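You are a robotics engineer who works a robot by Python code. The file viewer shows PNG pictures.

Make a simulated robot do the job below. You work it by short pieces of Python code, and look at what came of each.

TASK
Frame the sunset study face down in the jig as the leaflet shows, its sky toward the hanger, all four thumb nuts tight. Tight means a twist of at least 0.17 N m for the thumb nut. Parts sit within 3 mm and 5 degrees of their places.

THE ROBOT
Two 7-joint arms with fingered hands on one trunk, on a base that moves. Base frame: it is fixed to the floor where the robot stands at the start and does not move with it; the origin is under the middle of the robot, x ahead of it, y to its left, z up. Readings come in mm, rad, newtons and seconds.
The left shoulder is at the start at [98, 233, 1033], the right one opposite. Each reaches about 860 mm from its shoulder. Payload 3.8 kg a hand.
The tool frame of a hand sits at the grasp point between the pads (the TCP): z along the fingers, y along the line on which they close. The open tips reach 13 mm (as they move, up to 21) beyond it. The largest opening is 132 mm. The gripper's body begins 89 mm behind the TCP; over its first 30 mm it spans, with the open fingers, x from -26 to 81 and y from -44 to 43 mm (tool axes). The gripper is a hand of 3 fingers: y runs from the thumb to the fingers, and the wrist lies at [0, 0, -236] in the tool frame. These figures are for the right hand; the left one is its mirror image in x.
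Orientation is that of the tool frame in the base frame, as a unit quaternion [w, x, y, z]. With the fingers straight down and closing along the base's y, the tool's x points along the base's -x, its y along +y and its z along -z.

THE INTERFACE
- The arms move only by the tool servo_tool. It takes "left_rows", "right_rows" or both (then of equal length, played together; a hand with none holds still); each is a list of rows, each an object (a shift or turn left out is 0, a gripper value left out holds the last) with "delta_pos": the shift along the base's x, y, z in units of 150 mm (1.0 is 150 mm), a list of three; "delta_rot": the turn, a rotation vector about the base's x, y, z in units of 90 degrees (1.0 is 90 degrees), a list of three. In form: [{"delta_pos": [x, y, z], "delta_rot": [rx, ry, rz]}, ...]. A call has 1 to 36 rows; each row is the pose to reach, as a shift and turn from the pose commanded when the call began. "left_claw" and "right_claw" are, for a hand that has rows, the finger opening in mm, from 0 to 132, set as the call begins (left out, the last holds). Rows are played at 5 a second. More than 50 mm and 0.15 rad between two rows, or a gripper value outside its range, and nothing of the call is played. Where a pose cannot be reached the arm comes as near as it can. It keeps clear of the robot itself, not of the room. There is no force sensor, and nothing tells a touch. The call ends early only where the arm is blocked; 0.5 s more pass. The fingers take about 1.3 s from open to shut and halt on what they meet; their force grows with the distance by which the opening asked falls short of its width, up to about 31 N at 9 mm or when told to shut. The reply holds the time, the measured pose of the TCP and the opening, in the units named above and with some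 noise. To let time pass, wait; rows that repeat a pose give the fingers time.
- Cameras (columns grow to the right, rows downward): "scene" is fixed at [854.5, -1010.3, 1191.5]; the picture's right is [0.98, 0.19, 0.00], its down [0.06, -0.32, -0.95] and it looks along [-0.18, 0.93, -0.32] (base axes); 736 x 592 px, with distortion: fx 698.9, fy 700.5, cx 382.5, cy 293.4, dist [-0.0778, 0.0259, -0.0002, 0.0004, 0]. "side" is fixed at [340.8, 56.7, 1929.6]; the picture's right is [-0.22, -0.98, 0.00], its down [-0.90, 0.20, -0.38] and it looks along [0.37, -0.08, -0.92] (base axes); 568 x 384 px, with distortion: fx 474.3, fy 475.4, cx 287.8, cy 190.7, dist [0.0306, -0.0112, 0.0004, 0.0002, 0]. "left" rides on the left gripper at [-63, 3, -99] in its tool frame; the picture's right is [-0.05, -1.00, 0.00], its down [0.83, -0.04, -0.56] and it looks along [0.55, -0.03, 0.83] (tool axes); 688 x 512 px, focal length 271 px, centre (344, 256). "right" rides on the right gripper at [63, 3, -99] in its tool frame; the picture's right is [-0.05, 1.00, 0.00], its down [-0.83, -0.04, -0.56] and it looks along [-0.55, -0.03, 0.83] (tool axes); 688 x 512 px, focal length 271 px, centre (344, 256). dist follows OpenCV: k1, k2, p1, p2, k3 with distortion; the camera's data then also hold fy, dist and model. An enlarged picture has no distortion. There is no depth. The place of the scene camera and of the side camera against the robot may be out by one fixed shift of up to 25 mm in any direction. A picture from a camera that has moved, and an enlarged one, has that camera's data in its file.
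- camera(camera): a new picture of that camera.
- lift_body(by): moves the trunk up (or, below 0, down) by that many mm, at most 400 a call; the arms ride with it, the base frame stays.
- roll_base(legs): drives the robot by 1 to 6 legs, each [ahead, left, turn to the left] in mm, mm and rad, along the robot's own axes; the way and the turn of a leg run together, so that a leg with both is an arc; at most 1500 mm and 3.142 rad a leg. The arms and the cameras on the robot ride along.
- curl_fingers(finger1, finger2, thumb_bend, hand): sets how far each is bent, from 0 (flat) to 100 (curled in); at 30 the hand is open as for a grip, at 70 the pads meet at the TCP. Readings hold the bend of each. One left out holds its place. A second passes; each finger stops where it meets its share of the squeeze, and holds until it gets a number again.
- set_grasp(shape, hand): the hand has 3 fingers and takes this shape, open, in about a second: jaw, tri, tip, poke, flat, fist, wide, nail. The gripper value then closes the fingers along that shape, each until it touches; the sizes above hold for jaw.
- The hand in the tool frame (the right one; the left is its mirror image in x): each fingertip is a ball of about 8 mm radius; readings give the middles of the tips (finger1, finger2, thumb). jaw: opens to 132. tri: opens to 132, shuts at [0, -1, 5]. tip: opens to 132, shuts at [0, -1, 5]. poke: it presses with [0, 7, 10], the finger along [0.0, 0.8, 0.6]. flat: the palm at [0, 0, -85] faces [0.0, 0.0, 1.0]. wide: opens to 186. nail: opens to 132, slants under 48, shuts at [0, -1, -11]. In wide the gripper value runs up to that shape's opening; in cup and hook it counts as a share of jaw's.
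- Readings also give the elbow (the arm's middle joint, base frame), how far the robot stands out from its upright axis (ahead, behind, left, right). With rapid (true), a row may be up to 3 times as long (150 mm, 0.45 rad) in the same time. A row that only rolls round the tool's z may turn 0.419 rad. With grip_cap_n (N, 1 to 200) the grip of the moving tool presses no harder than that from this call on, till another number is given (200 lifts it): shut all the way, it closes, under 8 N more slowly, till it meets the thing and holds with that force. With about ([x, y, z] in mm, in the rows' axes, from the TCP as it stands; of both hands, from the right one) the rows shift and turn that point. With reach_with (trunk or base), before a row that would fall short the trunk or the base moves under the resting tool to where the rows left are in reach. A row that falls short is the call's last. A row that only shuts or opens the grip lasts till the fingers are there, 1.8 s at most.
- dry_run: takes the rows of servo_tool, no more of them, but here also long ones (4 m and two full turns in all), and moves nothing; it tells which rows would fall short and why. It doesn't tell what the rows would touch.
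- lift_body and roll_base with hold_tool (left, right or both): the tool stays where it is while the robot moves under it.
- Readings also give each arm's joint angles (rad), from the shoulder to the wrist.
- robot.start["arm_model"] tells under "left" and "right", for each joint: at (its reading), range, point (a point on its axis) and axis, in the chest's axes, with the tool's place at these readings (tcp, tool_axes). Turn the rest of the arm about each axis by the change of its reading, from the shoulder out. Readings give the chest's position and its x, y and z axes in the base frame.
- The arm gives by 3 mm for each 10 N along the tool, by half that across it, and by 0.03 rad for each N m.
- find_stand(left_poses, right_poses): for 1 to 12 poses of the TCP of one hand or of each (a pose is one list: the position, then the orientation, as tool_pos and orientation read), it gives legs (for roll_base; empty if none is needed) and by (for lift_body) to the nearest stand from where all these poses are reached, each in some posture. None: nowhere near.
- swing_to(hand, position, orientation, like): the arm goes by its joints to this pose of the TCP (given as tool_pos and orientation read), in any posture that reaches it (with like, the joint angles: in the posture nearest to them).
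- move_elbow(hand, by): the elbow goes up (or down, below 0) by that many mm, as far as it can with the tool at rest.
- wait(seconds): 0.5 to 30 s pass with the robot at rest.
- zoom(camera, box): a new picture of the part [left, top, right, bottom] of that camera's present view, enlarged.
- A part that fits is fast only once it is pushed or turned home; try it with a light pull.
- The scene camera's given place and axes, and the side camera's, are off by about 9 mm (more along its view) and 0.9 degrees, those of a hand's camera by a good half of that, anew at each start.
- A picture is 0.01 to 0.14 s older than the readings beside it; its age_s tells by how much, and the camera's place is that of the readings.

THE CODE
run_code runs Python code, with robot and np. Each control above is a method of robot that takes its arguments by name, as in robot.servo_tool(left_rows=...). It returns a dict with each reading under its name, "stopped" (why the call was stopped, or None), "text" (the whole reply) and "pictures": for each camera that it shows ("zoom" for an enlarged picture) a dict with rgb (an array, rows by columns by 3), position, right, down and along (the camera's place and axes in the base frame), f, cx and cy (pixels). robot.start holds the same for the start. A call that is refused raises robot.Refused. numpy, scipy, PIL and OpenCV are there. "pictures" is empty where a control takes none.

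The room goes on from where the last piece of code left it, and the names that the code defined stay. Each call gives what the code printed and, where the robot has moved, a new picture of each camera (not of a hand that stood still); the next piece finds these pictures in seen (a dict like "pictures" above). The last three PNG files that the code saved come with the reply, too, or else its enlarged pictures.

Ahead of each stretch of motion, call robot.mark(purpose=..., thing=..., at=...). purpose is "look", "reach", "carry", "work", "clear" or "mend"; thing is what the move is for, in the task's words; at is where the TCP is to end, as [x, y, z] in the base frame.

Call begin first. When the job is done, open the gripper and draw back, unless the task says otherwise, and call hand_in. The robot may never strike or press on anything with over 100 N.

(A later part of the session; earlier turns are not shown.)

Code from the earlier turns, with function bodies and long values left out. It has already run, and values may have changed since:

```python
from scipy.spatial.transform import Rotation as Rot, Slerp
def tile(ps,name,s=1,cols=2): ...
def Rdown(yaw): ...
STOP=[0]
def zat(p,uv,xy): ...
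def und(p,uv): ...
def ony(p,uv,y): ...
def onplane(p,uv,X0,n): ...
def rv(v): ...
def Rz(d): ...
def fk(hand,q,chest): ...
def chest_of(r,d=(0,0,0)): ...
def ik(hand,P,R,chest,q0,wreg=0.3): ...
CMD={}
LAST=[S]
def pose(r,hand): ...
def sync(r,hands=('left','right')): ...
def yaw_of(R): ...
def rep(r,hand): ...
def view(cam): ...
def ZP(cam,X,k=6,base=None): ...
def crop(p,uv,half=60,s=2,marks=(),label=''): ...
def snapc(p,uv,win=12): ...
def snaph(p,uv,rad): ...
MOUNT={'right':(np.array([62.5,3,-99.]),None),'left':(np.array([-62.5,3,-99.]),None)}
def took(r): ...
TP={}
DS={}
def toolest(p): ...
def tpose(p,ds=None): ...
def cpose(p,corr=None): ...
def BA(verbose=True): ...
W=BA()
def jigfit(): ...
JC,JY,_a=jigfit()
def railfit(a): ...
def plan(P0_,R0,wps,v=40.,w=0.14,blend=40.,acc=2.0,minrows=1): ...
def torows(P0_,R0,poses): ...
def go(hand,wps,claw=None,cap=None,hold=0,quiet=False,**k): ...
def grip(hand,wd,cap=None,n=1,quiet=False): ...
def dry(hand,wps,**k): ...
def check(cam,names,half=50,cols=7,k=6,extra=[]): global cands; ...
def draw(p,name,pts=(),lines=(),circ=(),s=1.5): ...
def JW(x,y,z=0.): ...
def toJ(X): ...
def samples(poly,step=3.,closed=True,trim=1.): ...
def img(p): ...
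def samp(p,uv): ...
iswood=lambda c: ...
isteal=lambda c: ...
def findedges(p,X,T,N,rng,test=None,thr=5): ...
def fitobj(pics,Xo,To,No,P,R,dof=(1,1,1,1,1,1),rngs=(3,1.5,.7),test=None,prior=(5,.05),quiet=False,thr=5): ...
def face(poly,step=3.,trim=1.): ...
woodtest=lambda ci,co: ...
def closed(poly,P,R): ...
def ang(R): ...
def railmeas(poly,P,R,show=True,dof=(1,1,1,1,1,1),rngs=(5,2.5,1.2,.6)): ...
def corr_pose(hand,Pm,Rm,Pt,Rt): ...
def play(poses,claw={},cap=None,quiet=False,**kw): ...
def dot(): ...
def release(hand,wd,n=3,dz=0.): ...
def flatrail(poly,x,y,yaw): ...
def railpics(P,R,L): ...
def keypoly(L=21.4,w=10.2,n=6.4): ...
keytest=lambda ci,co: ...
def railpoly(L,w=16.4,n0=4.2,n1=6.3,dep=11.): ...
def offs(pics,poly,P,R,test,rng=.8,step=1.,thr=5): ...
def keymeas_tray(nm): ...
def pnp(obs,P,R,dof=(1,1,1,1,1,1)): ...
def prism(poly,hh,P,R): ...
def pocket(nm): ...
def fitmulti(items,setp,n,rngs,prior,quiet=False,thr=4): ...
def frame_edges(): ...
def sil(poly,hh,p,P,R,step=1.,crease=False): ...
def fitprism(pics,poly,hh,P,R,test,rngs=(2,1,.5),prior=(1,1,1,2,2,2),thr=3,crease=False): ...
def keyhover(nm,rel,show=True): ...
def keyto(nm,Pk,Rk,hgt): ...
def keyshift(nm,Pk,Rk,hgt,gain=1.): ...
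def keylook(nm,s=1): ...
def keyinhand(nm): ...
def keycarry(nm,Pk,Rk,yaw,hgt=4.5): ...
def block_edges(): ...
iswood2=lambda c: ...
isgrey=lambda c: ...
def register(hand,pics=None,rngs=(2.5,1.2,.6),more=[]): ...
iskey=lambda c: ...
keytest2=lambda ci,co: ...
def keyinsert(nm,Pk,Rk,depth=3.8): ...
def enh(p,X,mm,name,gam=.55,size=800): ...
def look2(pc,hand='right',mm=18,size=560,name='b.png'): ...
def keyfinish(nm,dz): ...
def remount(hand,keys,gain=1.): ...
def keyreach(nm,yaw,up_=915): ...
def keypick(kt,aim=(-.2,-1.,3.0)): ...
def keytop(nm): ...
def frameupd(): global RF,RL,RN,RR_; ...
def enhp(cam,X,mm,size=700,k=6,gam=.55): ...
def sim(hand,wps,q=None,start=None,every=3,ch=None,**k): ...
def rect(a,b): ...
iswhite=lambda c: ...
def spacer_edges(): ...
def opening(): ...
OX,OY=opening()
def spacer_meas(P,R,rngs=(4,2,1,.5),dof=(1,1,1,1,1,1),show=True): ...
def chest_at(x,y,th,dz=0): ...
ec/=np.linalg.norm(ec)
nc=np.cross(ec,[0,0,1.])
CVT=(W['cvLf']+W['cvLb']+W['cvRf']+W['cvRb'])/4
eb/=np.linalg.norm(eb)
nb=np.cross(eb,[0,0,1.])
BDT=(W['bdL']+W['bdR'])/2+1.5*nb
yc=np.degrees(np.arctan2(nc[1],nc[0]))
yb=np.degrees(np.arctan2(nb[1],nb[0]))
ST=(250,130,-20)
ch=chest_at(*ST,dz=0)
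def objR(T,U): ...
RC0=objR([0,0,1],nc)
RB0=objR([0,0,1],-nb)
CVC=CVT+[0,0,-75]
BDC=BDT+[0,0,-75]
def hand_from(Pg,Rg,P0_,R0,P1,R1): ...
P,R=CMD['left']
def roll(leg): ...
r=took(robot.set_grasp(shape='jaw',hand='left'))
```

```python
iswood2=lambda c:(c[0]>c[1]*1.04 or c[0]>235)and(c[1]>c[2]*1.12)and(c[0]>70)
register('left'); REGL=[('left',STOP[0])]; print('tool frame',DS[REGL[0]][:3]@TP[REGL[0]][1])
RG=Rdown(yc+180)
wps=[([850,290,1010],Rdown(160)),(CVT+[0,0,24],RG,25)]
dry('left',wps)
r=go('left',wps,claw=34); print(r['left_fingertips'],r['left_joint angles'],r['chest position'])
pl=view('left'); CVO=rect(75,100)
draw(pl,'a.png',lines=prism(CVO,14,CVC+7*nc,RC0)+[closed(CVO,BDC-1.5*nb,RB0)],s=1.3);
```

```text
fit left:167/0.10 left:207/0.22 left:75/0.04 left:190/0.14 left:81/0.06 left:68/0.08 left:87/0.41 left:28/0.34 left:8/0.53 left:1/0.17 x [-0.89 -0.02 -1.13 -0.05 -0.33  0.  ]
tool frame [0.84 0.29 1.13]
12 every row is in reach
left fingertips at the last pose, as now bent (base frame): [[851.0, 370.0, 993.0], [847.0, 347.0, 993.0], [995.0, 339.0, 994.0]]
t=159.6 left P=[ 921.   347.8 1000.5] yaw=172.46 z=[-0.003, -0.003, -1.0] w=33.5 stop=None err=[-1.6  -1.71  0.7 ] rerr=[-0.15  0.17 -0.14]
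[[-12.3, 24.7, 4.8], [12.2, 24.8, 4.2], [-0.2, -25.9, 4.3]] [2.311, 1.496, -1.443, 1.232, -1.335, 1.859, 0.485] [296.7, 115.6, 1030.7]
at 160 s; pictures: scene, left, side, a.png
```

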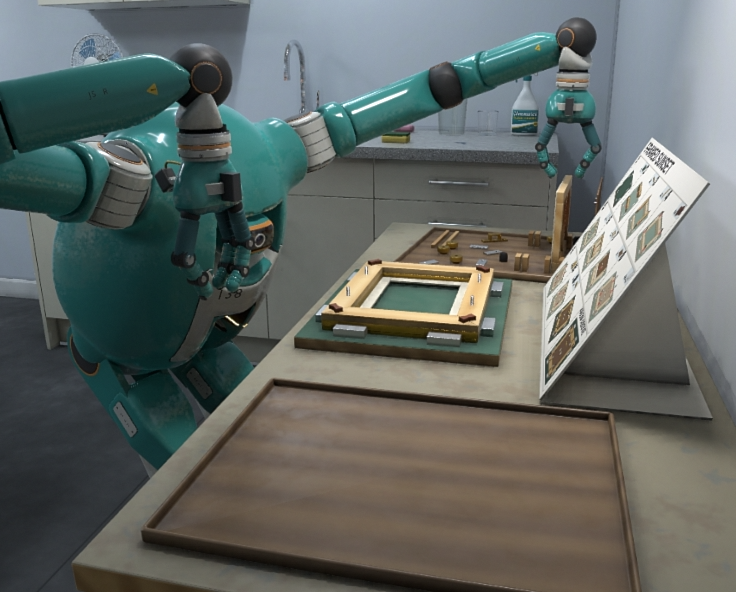

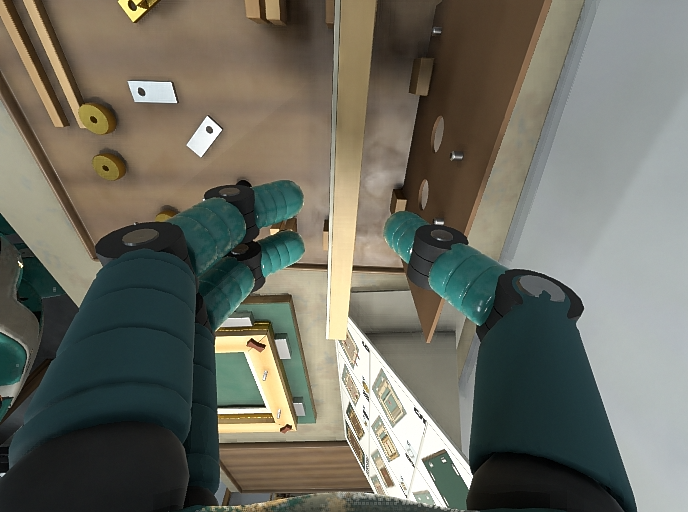

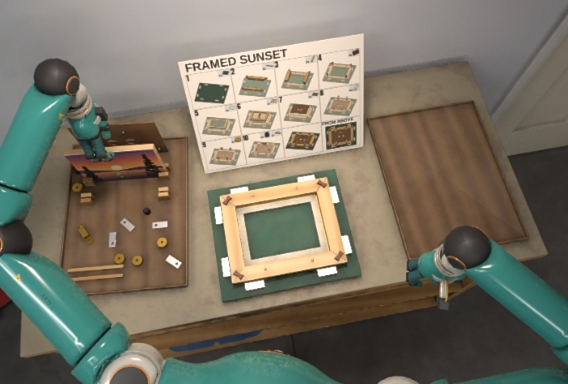

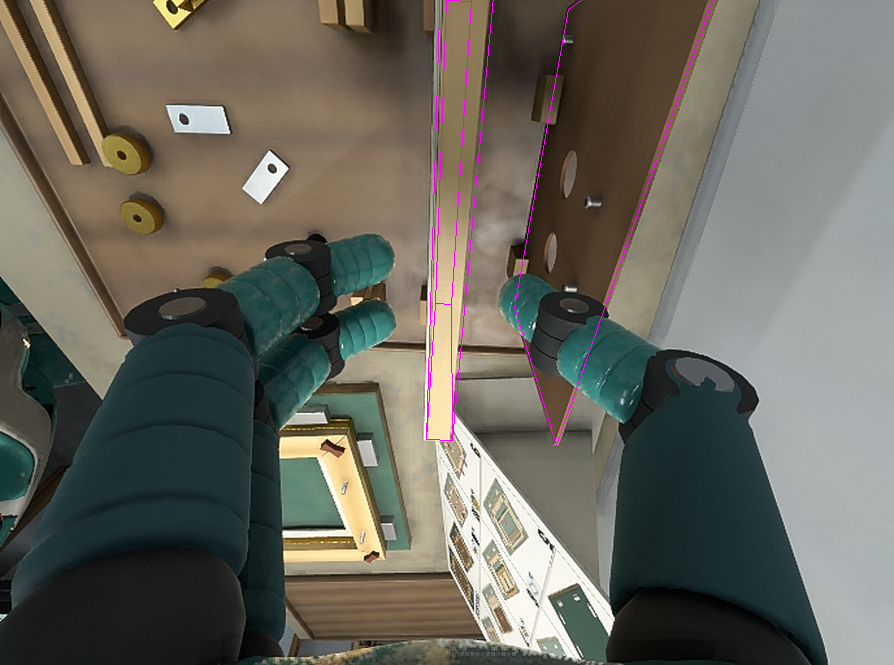

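```python
r=go('left',[(CVT+[.8,1.3,-6.5],RG,12)],acc=1)
r=grip('left',0,cap=28)
if 9<r['left_grip_width']<17:
    Tg=tpose(view('left')); CVREL=((CVC-Tg[0])@Tg[1],Tg[1].T@RC0); print(CVREL[0])
    robot.mark(purpose='carry',thing='sunset study',at=[710,26,1020])
    P,R=CMD['left']; r=go('left',[(P+[0,0,38],R,12)],acc=1); print(r['left_fingertips'])
def HO(psi,tilt):
    a,t=np.radians(psi),np.radians(tilt); T=np.array([np.cos(a)*np.cos(t),np.sin(a)*np.cos(t),np.sin(t)]); U=np.array([-np.cos(a)*np.sin(t),-np.sin(a)*np.sin(t),np.cos(t)]); return objR(T,U)
R1=HO(90,45); C1=np.array([700,-10,975.])
Rh=R1@CVREL[1].T; Ph=C1-Rh@CVREL[0]; P,R=CMD['left']; sl=Slerp([0,1],Rot.from_matrix([R,Rh]))
wpsL=[([820,300,1020],sl(.2).as_matrix(),30),([720,170,1025],sl(.75).as_matrix()),(Ph,Rh)]
dry('left',wpsL); sim('left',wpsL,every=6)
U=R1[:,2]; Rr_=np.stack([np.cross([-1.,0,0],-U),[-1.,0,0],-U],axis=1); Pr_=C1+U*(7+45)
wpsR=[([600,-190,990],Slerp([0,1],Rot.from_matrix([CMD['right'][1],Rr_]))(.6).as_matrix()),(Pr_,Rr_)]
dry('right',wpsR); sim('right',wpsR,every=6)
```

```text
t=160.6 left P=[922.6 348.6 968. ] yaw=172.46 z=[-0.003, -0.003, -1.0] w=33.4 stop=None err=[-0.8  -2.21 -1.3 ] rerr=[-0.15  0.17 -0.14]
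t=162.1 left P=[922.6 348.9 967.8] yaw=172.46 z=[-0.003, -0.003, -1.0] w=9.1 stop=None err=[-0.8  -1.91 -1.5 ] rerr=[-0.15  0.17 -0.14]
  tips [[-12.2, 11.0, 5.5], [12.1, 10.9, 5.6], [-0.4, -11.6, 3.4]] [68.0, 69.0, 67.0]
[ 0.03  0.18 66.99]
t=163.6 left P=[ 921.9  349.3 1005.3] yaw=172.46 z=[-0.0, -0.003, -1.0] w=9.6 stop=None err=[-1.5  -1.51 -2.  ] rerr=[-0.16  0.01 -0.14]
[[-12.2, 11.0, 5.5], [12.3, 11.2, 4.3], [0.2, -10.9, 2.5]]
16 every row is in reach
left fingertips at the last pose, as now bent (base frame): [[712.0, 41.0, 1010.0], [688.0, 42.0, 1011.0], [699.0, 27.0, 1027.0]]
0 [ 2.31  1.51 -1.41  1.25 -1.34  1.88  0.49] 0.0 [ 672.16  492.24 1145.31]
6 [ 2.34  1.8  -1.29  1.97 -1.11  1.57  0.46] 0.0 [ 607.4   562.66 1141.54]
12 [ 2.3   1.72 -1.25  2.23 -1.03  1.05  0.07] 0.0 [ 627.59  545.01 1142.87]
15 [ 2.27  1.52 -1.25  2.18 -1.1   0.9  -0.02] 0.0 [ 669.45  497.49 1142.93]
17 every row is in reach
right fingertips at the last pose, as now bent (base frame): [[682.0, -52.0, 999.0], [683.0, -34.0, 1015.0], [717.0, -44.0, 1008.0]]
0 [ 1.71  1.81 -0.68  2.28  2.05 -1.74 -0.58] 0.0 [ 246.51 -433.57 1116.42]
6 [ 1.67  1.69 -0.6   2.15  2.11 -1.52 -1.28] 0.0 [ 277.78 -437.67 1099.16]
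12 [ 1.74  1.25 -0.6   1.87  2.11 -1.5  -1.92] 0.0 [ 405.21 -411.42 1042.25]
16 [ 1.83  0.94 -0.64  1.62  2.09 -1.56 -2.28] 0.0 [ 486.12 -354.62 1024.14]
at 164 s; pictures: scene, left, side
```

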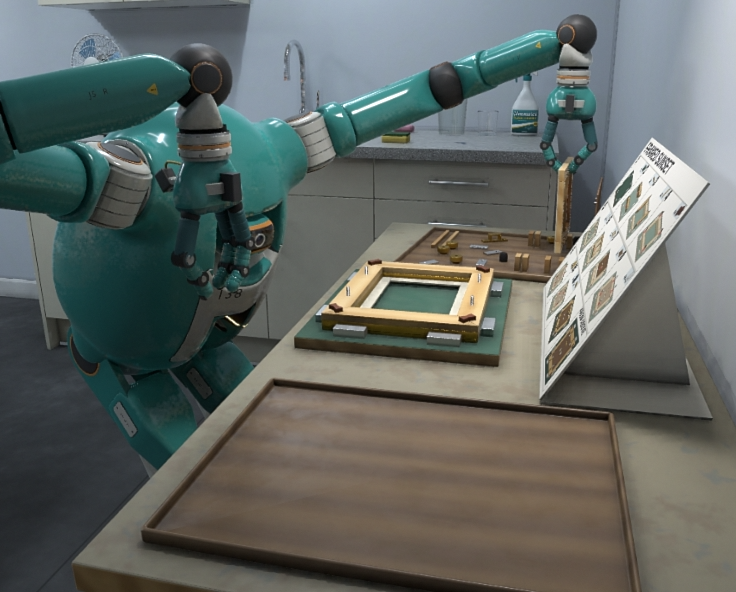

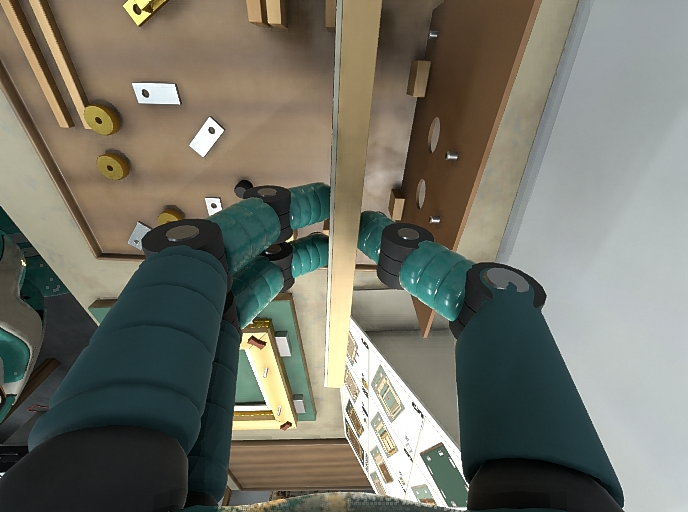

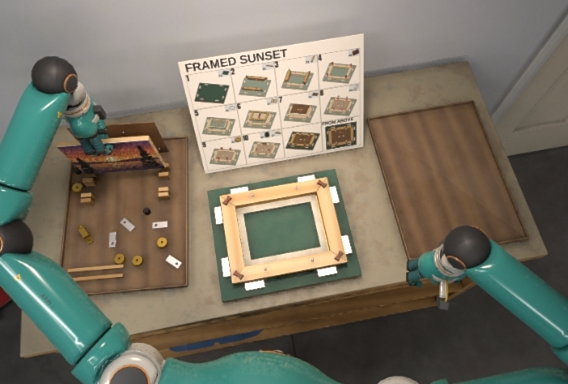

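```python
def clear_check(ps,rel,poly):
    lo=1e9;lf=1e9
    for P_,R_ in ps:
        c=P_+R_@rel[0]+poly@(R_@rel[1]).T; lo=min(lo,c[:,2].min()); m=c[:,1]<170
        if m.any(): lf=min(lf,((880+(c[m,2]-825)*.58)-c[m,0]).min())
    print('lowest',lo,'leaflet gap',lf)
pL=plan(*CMD['left'],wpsL,v=30,w=.1); pR=plan(*CMD['right'],wpsR,minrows=len(pL)+2); clear_check(pL,CVREL,CVO)
r=play({'left':pL,'right':pR},{'right':40}); print(r['left_fingertips'],r['right_fingertips'])
Tl=tpose(view('left')); PC,RC=Tl[0]+Tl[1]@CVREL[0],Tl[1]@CVREL[1]; PCb=PC+7*RC[:,2]
pr=view('right'); pb=ZP('scene',PC,4); ps_=ZP('side',PC,3.5)
tile([draw(p,None,lines=[closed(CVO,PCb,RC)],s=1) for p in (pb,ps_)],'a.png')
```

```text
lowest 865.7059980075496 leaflet gap 83.70826559052205
t=168.2 left P=[ 699.4   37.7 1021.6] yaw=89.85 z=[-0.001, -0.705, -0.709] w=8.3 stop=None err=[-0.83  0.57 -1.01] rerr=[ 0.04 -0.16  0.01]
t=168.2 right P=[ 699.8  -47.6 1010.3] yaw=-179.65 z=[-0.007, 0.706, -0.708] w=38.4 stop=None err=[-0.2  -0.83 -1.47] rerr=[-0.1   0.21  0.35]
[[-12.2, 11.0, 5.5], [12.3, 11.2, 4.3], [0.2, -10.9, 2.5]] [[11.2, 27.7, 4.8], [-12.6, 27.9, 5.3], [0.2, -29.0, 3.1]]
a.png cell 736 589
at 168 s; pictures: scene, right, left, side, a.png
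```

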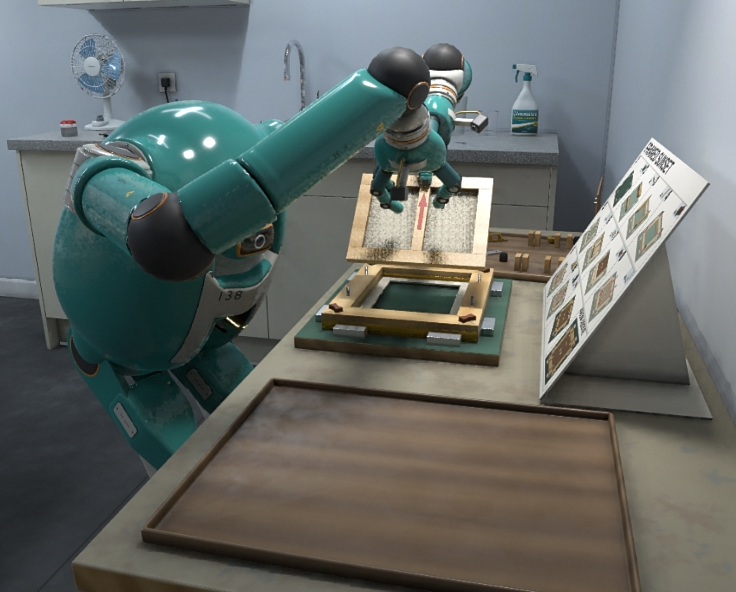

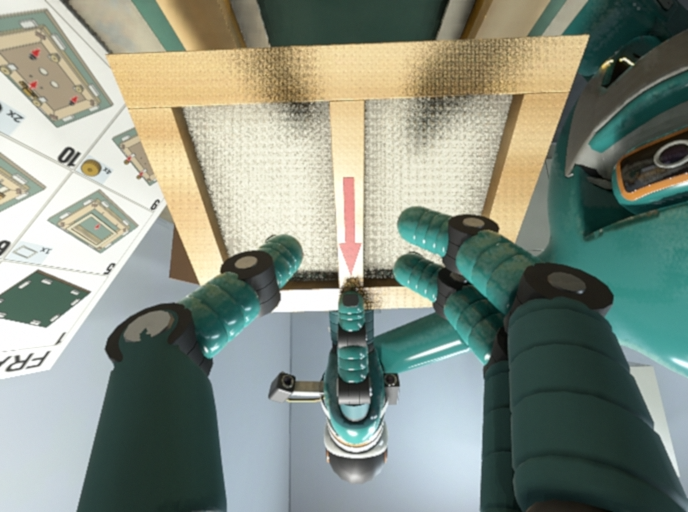

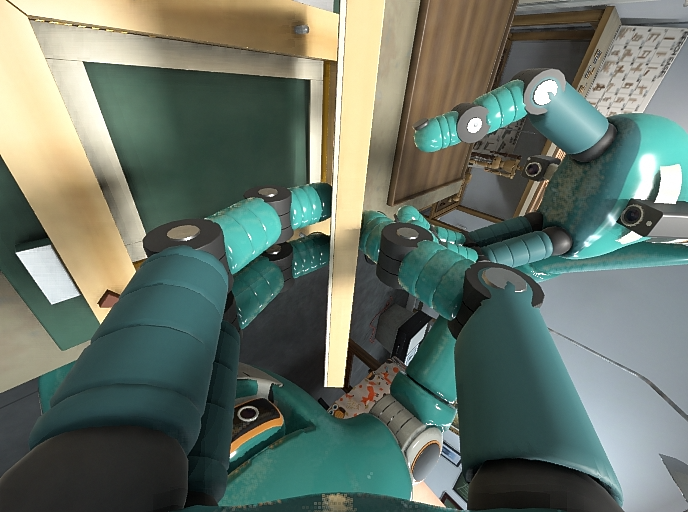

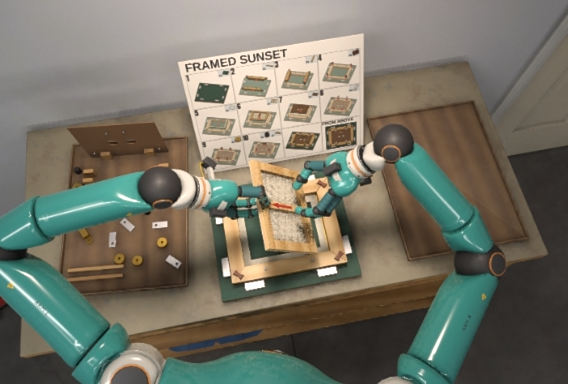

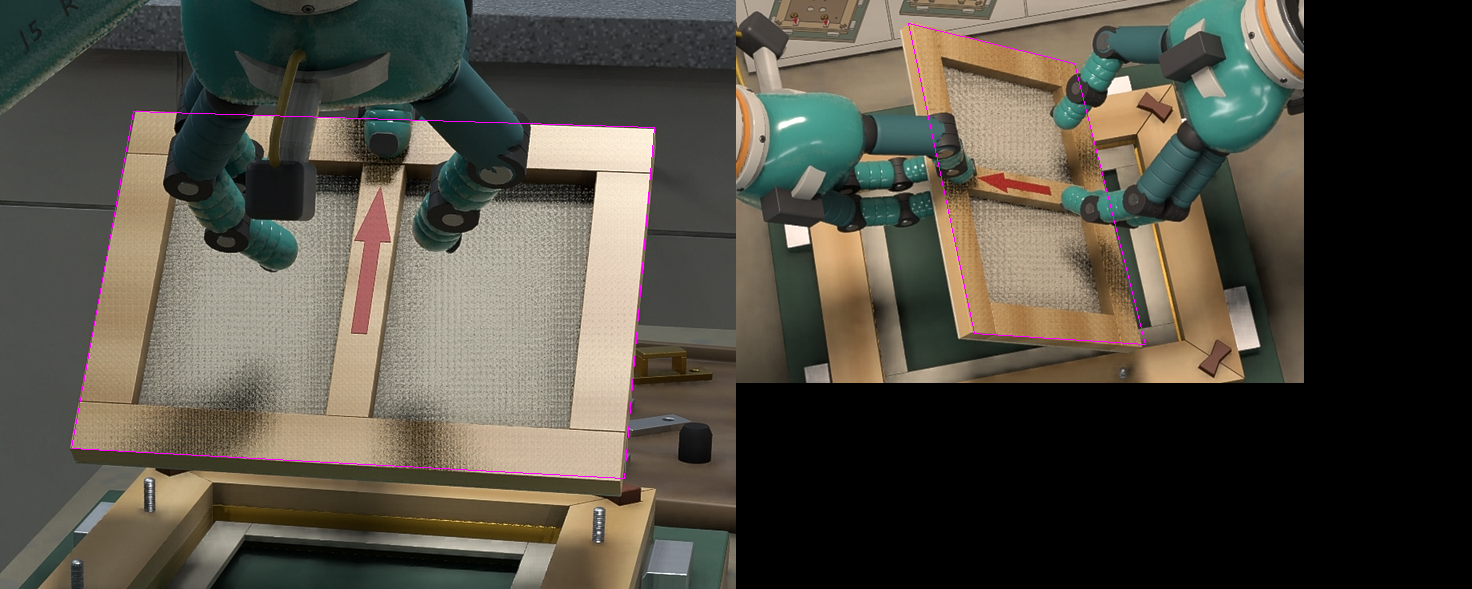

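```python
def canvas_edges():
    a=face(CVO,4.); out=[a]
    return [np.vstack([o[k] for o in out]) for k in range(3)]
def canvas_meas(P,R,rngs=(3,1.5,.8,.5),dof=(1,1,1,1,1,1),extra=[]):
    pics=[ZP('scene',P+np.array([sx*45,0,0]),5) for sx in(-1,1)]+[ZP('side',P+np.array([sx*40,sy*45,0]),4.4) for sx,sy in((1,1),(1,-1),(-1,1),(-1,-1))]+extra
    P,R=fitobj(pics,*canvas_edges(),P,R,dof=dof,rngs=rngs,test=lambda a,b:iswood2(a) and not isteal(b) and np.abs(a-b).sum()>25)
    return P,R,pics
PCb,RC,pics=canvas_meas(PCb,RC); print(PCb,RC)
Tr=tpose(view('right')); print('in right tool',(PCb-Tr[0])@Tr[1],Tr[1].T@RC)
q=enhp('side',PCb+RC@[0,-10,-5],45,size=700,k=6,gam=.8); q2=enhp('scene',PCb+RC@[30,-45,-5],45,size=700,k=6,gam=.8)
L=[np.array([[-55,sy*8,0],[55,sy*8,0]])@RC.T+PCb for sy in(-1,1)]+[np.array([[-55,8,-12],[55,8,-12]])@RC.T+PCb,np.array([[55,-80,-12],[55,80,-12]])@RC.T+PCb,np.array([[55,-80,0],[55,80,0]])@RC.T+PCb]
tile([draw(p,None,lines=L,s=1) for p in (q,q2)],'a.png')
```

```text
fit scene:90/0.12 scene:80/0.21 side:85/0.09 side:73/0.06 side:93/0.04 side:96/0.05
[699.15 -14.11 978.86] [[ 0.01 -1.   -0.01]
 [ 0.7   0.01 -0.71]
 [ 0.71  0.    0.7 ]]
in right tool [-2.17  0.24 45.92] [[-1.   -0.01  0.01]
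 [-0.01  1.    0.02]
 [-0.01  0.02 -1.  ]]
a.png cell 700 700
at 168 s; pictures: a.png
```

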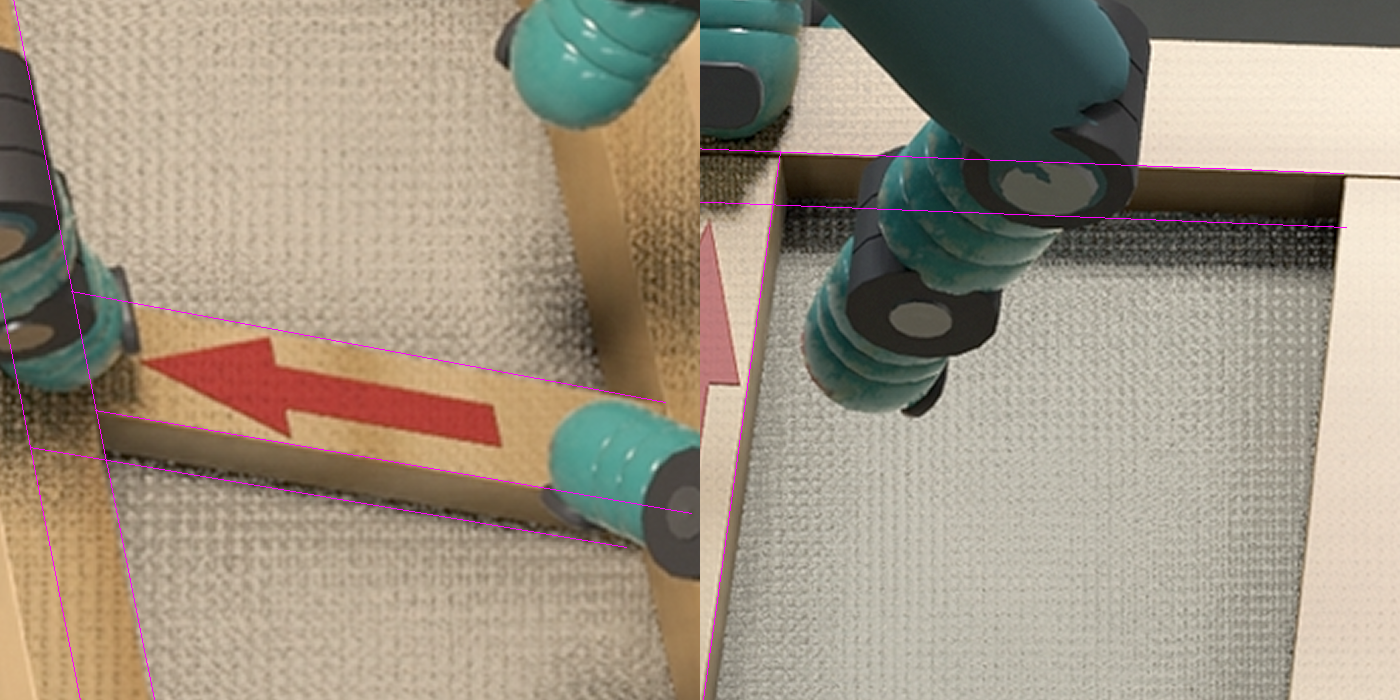

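```python
P,R=CMD['right']; d=Tr[1]@np.array([-2.2,.5,45.92-2.3])
robot.mark(purpose='reach',thing='sunset study',at=[float(a) for a in P+d])
r=go('right',[(P+d*.7,R,15),(P+d,R,6)],acc=1,blend=2,claw=32)
r=grip('right',0,cap=22)
PCb,RC,pics=canvas_meas(PCb,RC); Tr=tpose(view('right')); print('in right tool',(PCb-Tr[0])@Tr[1],Tr[1].T@RC)
tile([enhp('side',PCb,35,size=600,gam=.8),enhp('right',PCb,35,size=600,k=3,gam=.8)],'a.png')
```

```text
t=169.8 right P=[698.4 -13.3 982.3] yaw=-179.86 z=[-0.003, 0.706, -0.708] w=31.6 stop=None err=[-0.83  1.12 -0.13] rerr=[-0.1   0.12  0.14]
t=170.5 right P=[698.5 -13.5 982.2] yaw=-179.86 z=[-0.003, 0.706, -0.708] w=16.1 stop=None err=[-0.73  0.92 -0.23] rerr=[-0.1   0.12  0.14]
  tips [[11.3, 16.9, 4.7], [-11.4, 15.0, 5.8], [-0.2, -16.9, 3.0]] [64.0, 65.0, 65.0]
fit scene:92/0.15 scene:83/0.18 side:80/0.09 side:73/0.07 side:90/0.04 side:96/0.04
in right tool [ 2.41 -1.29  4.87] [[-1.   -0.01  0.05]
 [-0.01  1.    0.02]
 [-0.05  0.02 -1.  ]]
a.png cell 600 600
at 170 s; pictures: scene, right, side, a.png
```

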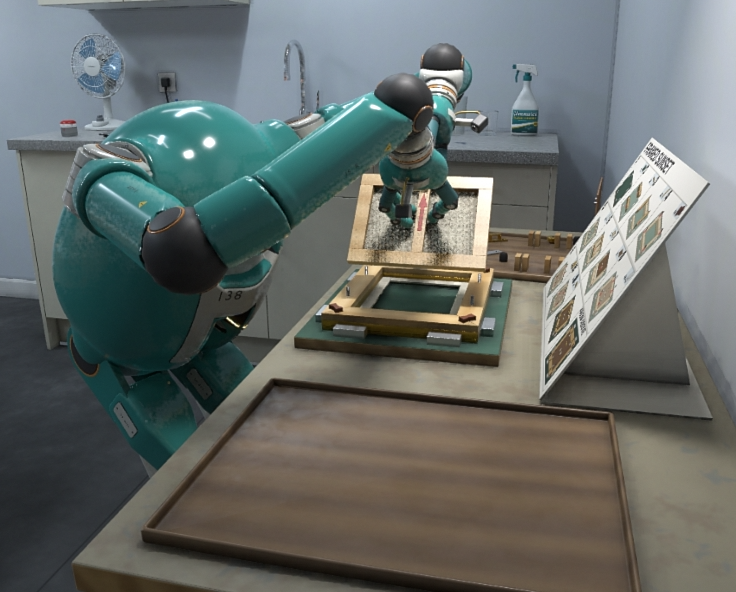

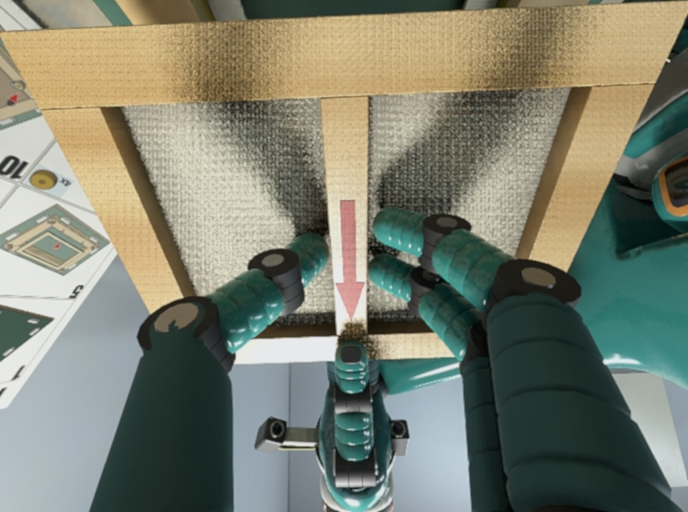

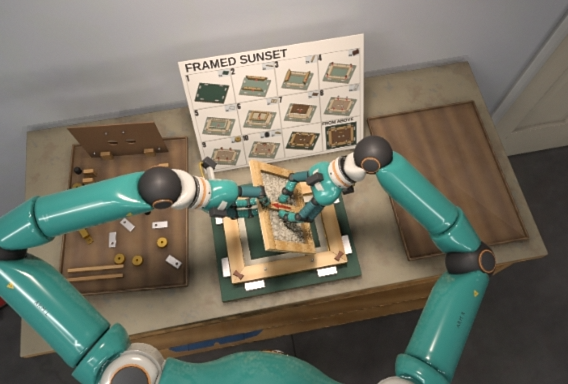

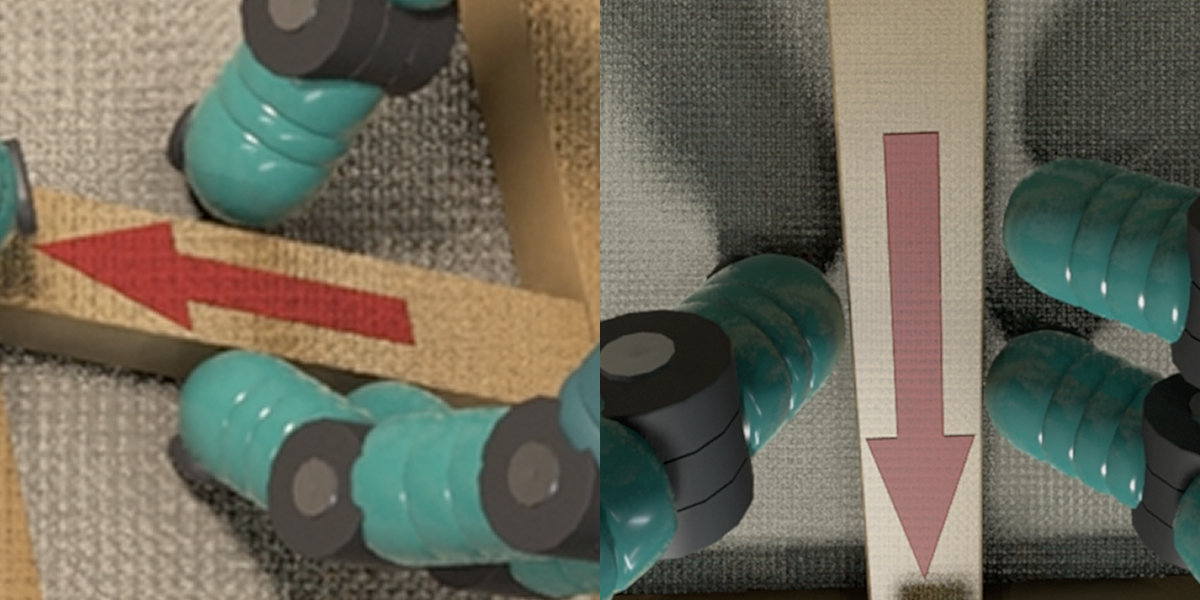

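```python
r=grip('right',0,cap=26,n=4)
PCb,RC,pics=canvas_meas(PCb,RC); Tr=tpose(view('right')); print('in right tool',(PCb-Tr[0])@Tr[1],Tr[1].T@RC)
tile([enhp('side',PCb,35,size=600,gam=.8),enhp('right',PCb,35,size=600,k=3,gam=.8)],'a.png')
```

```text
t=171.8 right P=[698.4 -13.4 982.2] yaw=-179.86 z=[-0.003, 0.706, -0.708] w=10.6 stop=None err=[-0.83  1.02 -0.23] rerr=[-0.1   0.12  0.14]
  tips [[12.3, 12.3, 5.2], [-12.7, 13.5, 6.4], [-0.5, -13.3, 3.6]] [67.0, 67.0, 67.0]
fit scene:88/0.10 scene:77/0.18 side:90/0.13 side:83/0.11 side:91/0.05 side:96/0.05
in right tool [ 2.38 -1.72  6.  ] [[-1.   -0.    0.07]
 [-0.    1.   -0.  ]
 [-0.07 -0.   -1.  ]]
a.png cell 600 600
at 172 s; pictures: scene, right, side, a.png
```

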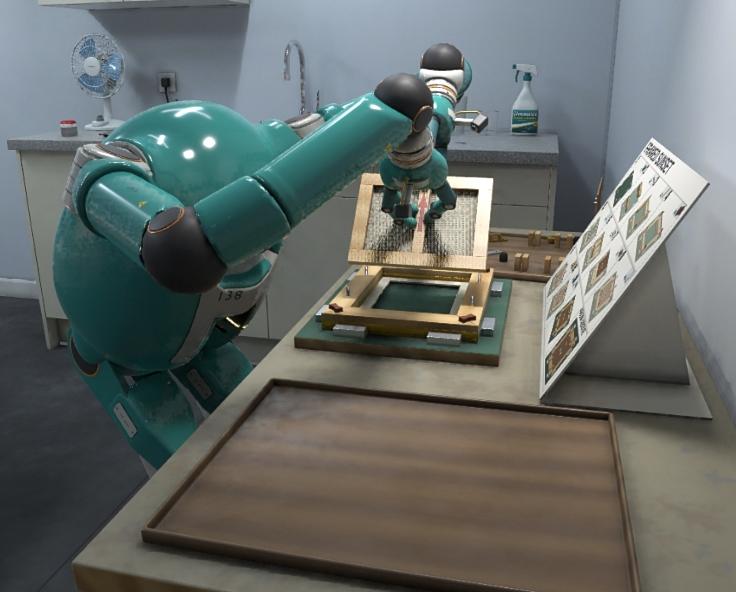

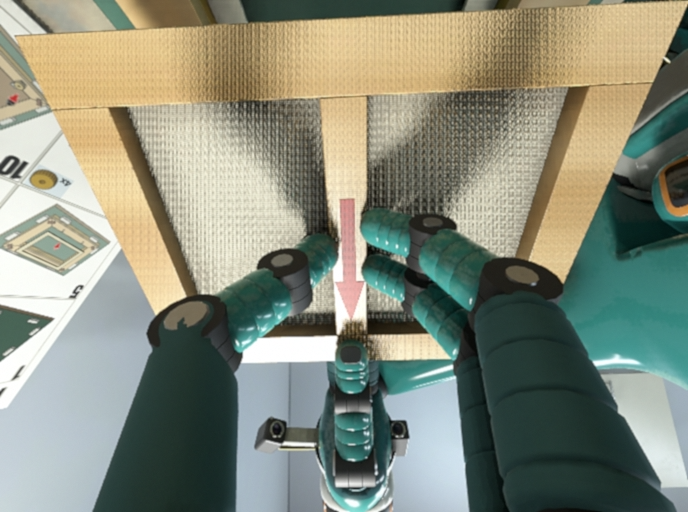

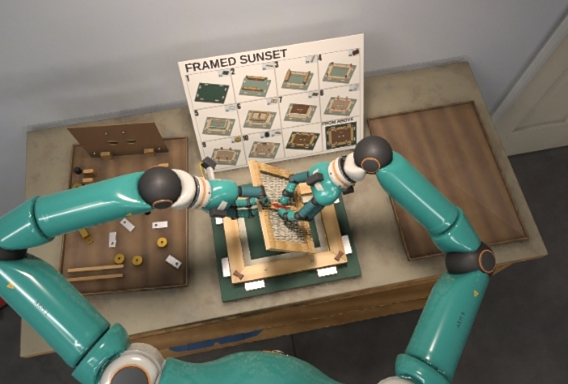

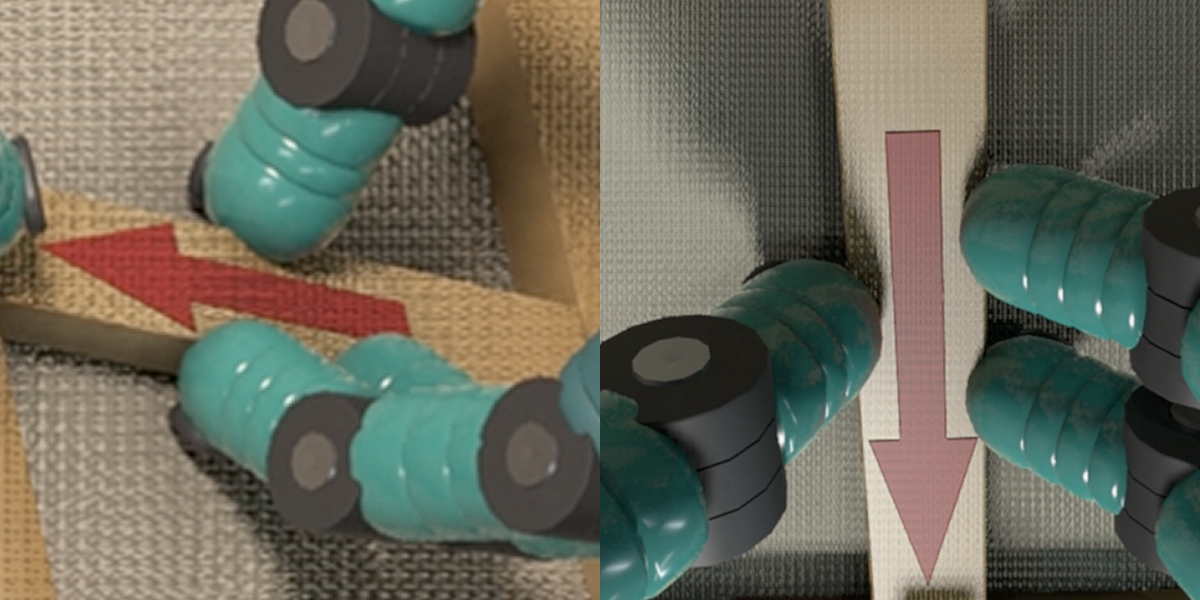

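```python
P_old,R_old=PCb.copy(),RC.copy()
r=took(robot.wait(seconds=2)); rep(r,'right'); print(r['right_fingertips'],r['left_fingertips'])
PCb,RC,pics=canvas_meas(PCb,RC,rngs=(1.5,.8,.5)); print((PCb-P_old)@RC,np.degrees(Rot.from_matrix(R_old.T@RC).as_rotvec())); dot()
```

```text
t=173.8 right P=[698.5 -13.5 982.2] yaw=-179.86 z=[-0.003, 0.706, -0.708] w=10.4 stop=None err=[-0.73  0.92 -0.23] rerr=[-0.1   0.12  0.14]
[[12.3, 12.3, 5.2], [-12.7, 13.5, 6.4], [0.0, -13.4, 3.8]] [[-12.1, 10.0, 4.9], [11.9, 9.9, 4.1], [0.2, -12.9, 3.1]]
fit scene:85/0.08 scene:76/0.11 side:89/0.10 side:85/0.13 side:91/0.05 side:97/0.04
[-0.02  0.03 -0.33] [-0.55 -0.1  -0.  ]
at 174 s; pictures: scene, side, dot.png
```

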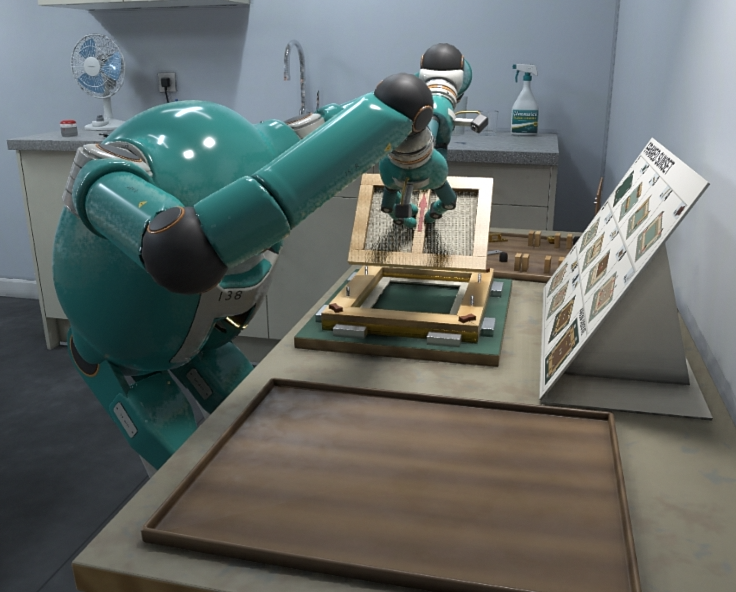

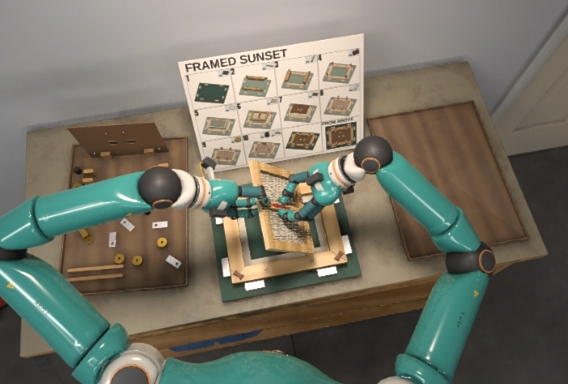

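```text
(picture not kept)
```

```python
robot.mark(purpose='mend',thing='sunset study',at=[699,-13,982])
P,R=CMD['right']; Tr=tpose(view('right'))
Dl=rv([np.radians(-1.5),0,0])@rv([0,np.radians(-2.9),0])   # tool frame: finger1 side deeper, thumb side deeper
print('tips z change',(np.array([[12,16,5],[-12,16,5],[0,-17,4.]])@Dl.T)[:,2]-[5,5,4])
Rn=R@Dl; Pn=P+R@np.array([1.5,-1.,-.2])
r=play({'right':[(P,R),(P,R),((P+Pn)/2,R@rv(Rot.from_matrix(Dl).as_rotvec()/2)),(Pn,Rn),(Pn,Rn)]},{'right':21}); print(r['right_fingertips'])
def depthrep():
    global PCb,RC,Tr
    PCb,RC,pics=canvas_meas(PCb,RC,rngs=(2.5,1.2,.6)); Tr=tpose(view('right')); t=Tr[0]+np.array(LAST[0]['right_fingertips'])@Tr[1].T
    print('tips in canvas frame',((t-PCb)@RC).round(1).tolist(),'rel',(PCb-Tr[0])@Tr[1],(Tr[1].T@RC)[2])
depthrep(); tile([enhp('side',PCb,35,size=600,gam=.8),enhp('scene',PCb,35,size=600,k=6,gam=.8)],'a.png')
```

```text
tips z change [ 0.18 -1.03  0.44]
t=175.7 right P=[699.1 -14.9 981.6] yaw=-179.04 z=[-0.026, 0.74, -0.672] w=21.1 stop=None err=[-1.13  0.72  0.09] rerr=[-0.17  0.11 -0.1 ]
[[12.7, 17.8, 5.6], [-12.3, 19.2, 4.7], [0.4, -19.2, 3.6]]
fit scene:81/0.11 scene:83/0.16 side:83/0.09 side:76/0.08 side:90/0.03 side:95/0.05
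tips in canvas frame [[-11.8, 17.6, 0.6], [13.2, 19.1, 1.5], [0.7, -19.4, 0.9]] rel [1.02 0.15 5.39] [-0.01  0.04 -1.  ]
a.png cell 600 600
at 176 s; pictures: scene, right, side, a.png
```

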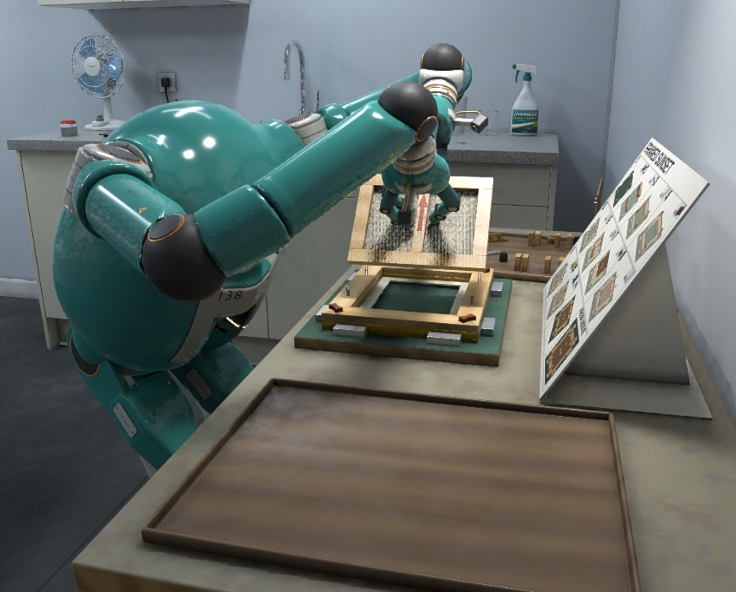

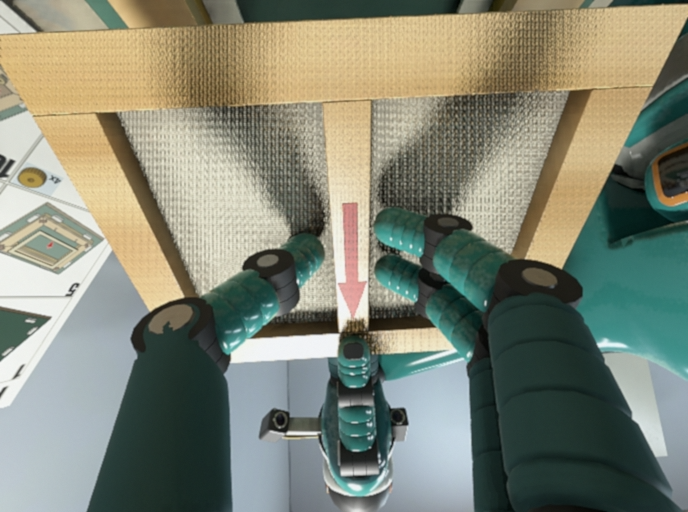

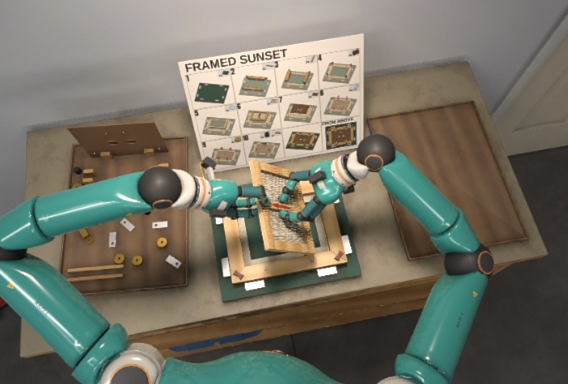

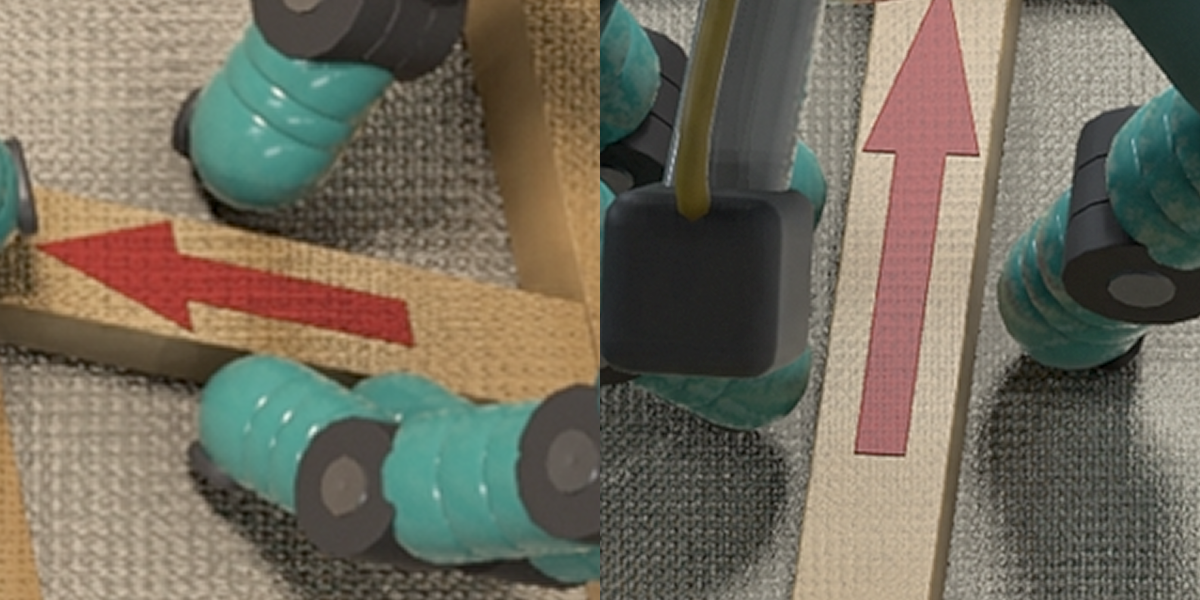

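```python
print((PCb-[699.15,-14.11,978.86])@RC)
P,R=CMD['right']; Pn=P+R@np.array([0,0,1.2])
r=play({'right':[(Pn,R)]*7},{'right':0},cap=12); print(r['right_fingertips']); depthrep()
P_old,R_old=PCb.copy(),RC.copy()
r=took(robot.wait(seconds=1.5)); print(r['right_grip_width']); depthrep(); print((PCb-P_old)@RC,np.degrees(Rot.from_matrix(R_old.T@RC).as_rotvec()))
tile([enhp('side',PCb,35,size=500,gam=.8),enhp('right',PCb,35,size=500,k=3,gam=.8)],'a.png')
```

```text
[-0.06 -0.   -2.48]
t=177.2 right P=[701.  -15.8 980.5] yaw=-179.18 z=[-0.023, 0.739, -0.673] w=13.6 stop=None err=[ 0.8  -1.07 -0.21] rerr=[-0.21 -0.01 -0.24]
[[12.2, 13.6, 4.5], [-12.1, 14.3, 4.9], [0.0, -12.9, 2.6]]
fit scene:78/0.08 scene:79/0.18 side:91/0.07 side:84/0.07 side:92/0.05 side:99/0.05
tips in canvas frame [[-12.0, 12.3, 2.0], [12.3, 13.1, 1.2], [0.3, -14.2, 2.4]] rel [0.24 1.18 5.71] [-0.02  0.05 -1.  ]
13.6
fit scene:79/0.10 scene:78/0.18 side:91/0.09 side:85/0.09 side:91/0.04 side:96/0.05
tips in canvas frame [[-12.0, 12.4, 2.0], [12.3, 13.2, 1.3], [0.3, -14.2, 2.5]] rel [0.23 1.13 5.77] [-0.02  0.05 -1.  ]
[-0.02  0.   -0.02] [-0.03  0.02  0.  ]
a.png cell 500 500
at 179 s; pictures: scene, right, side, a.png
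```

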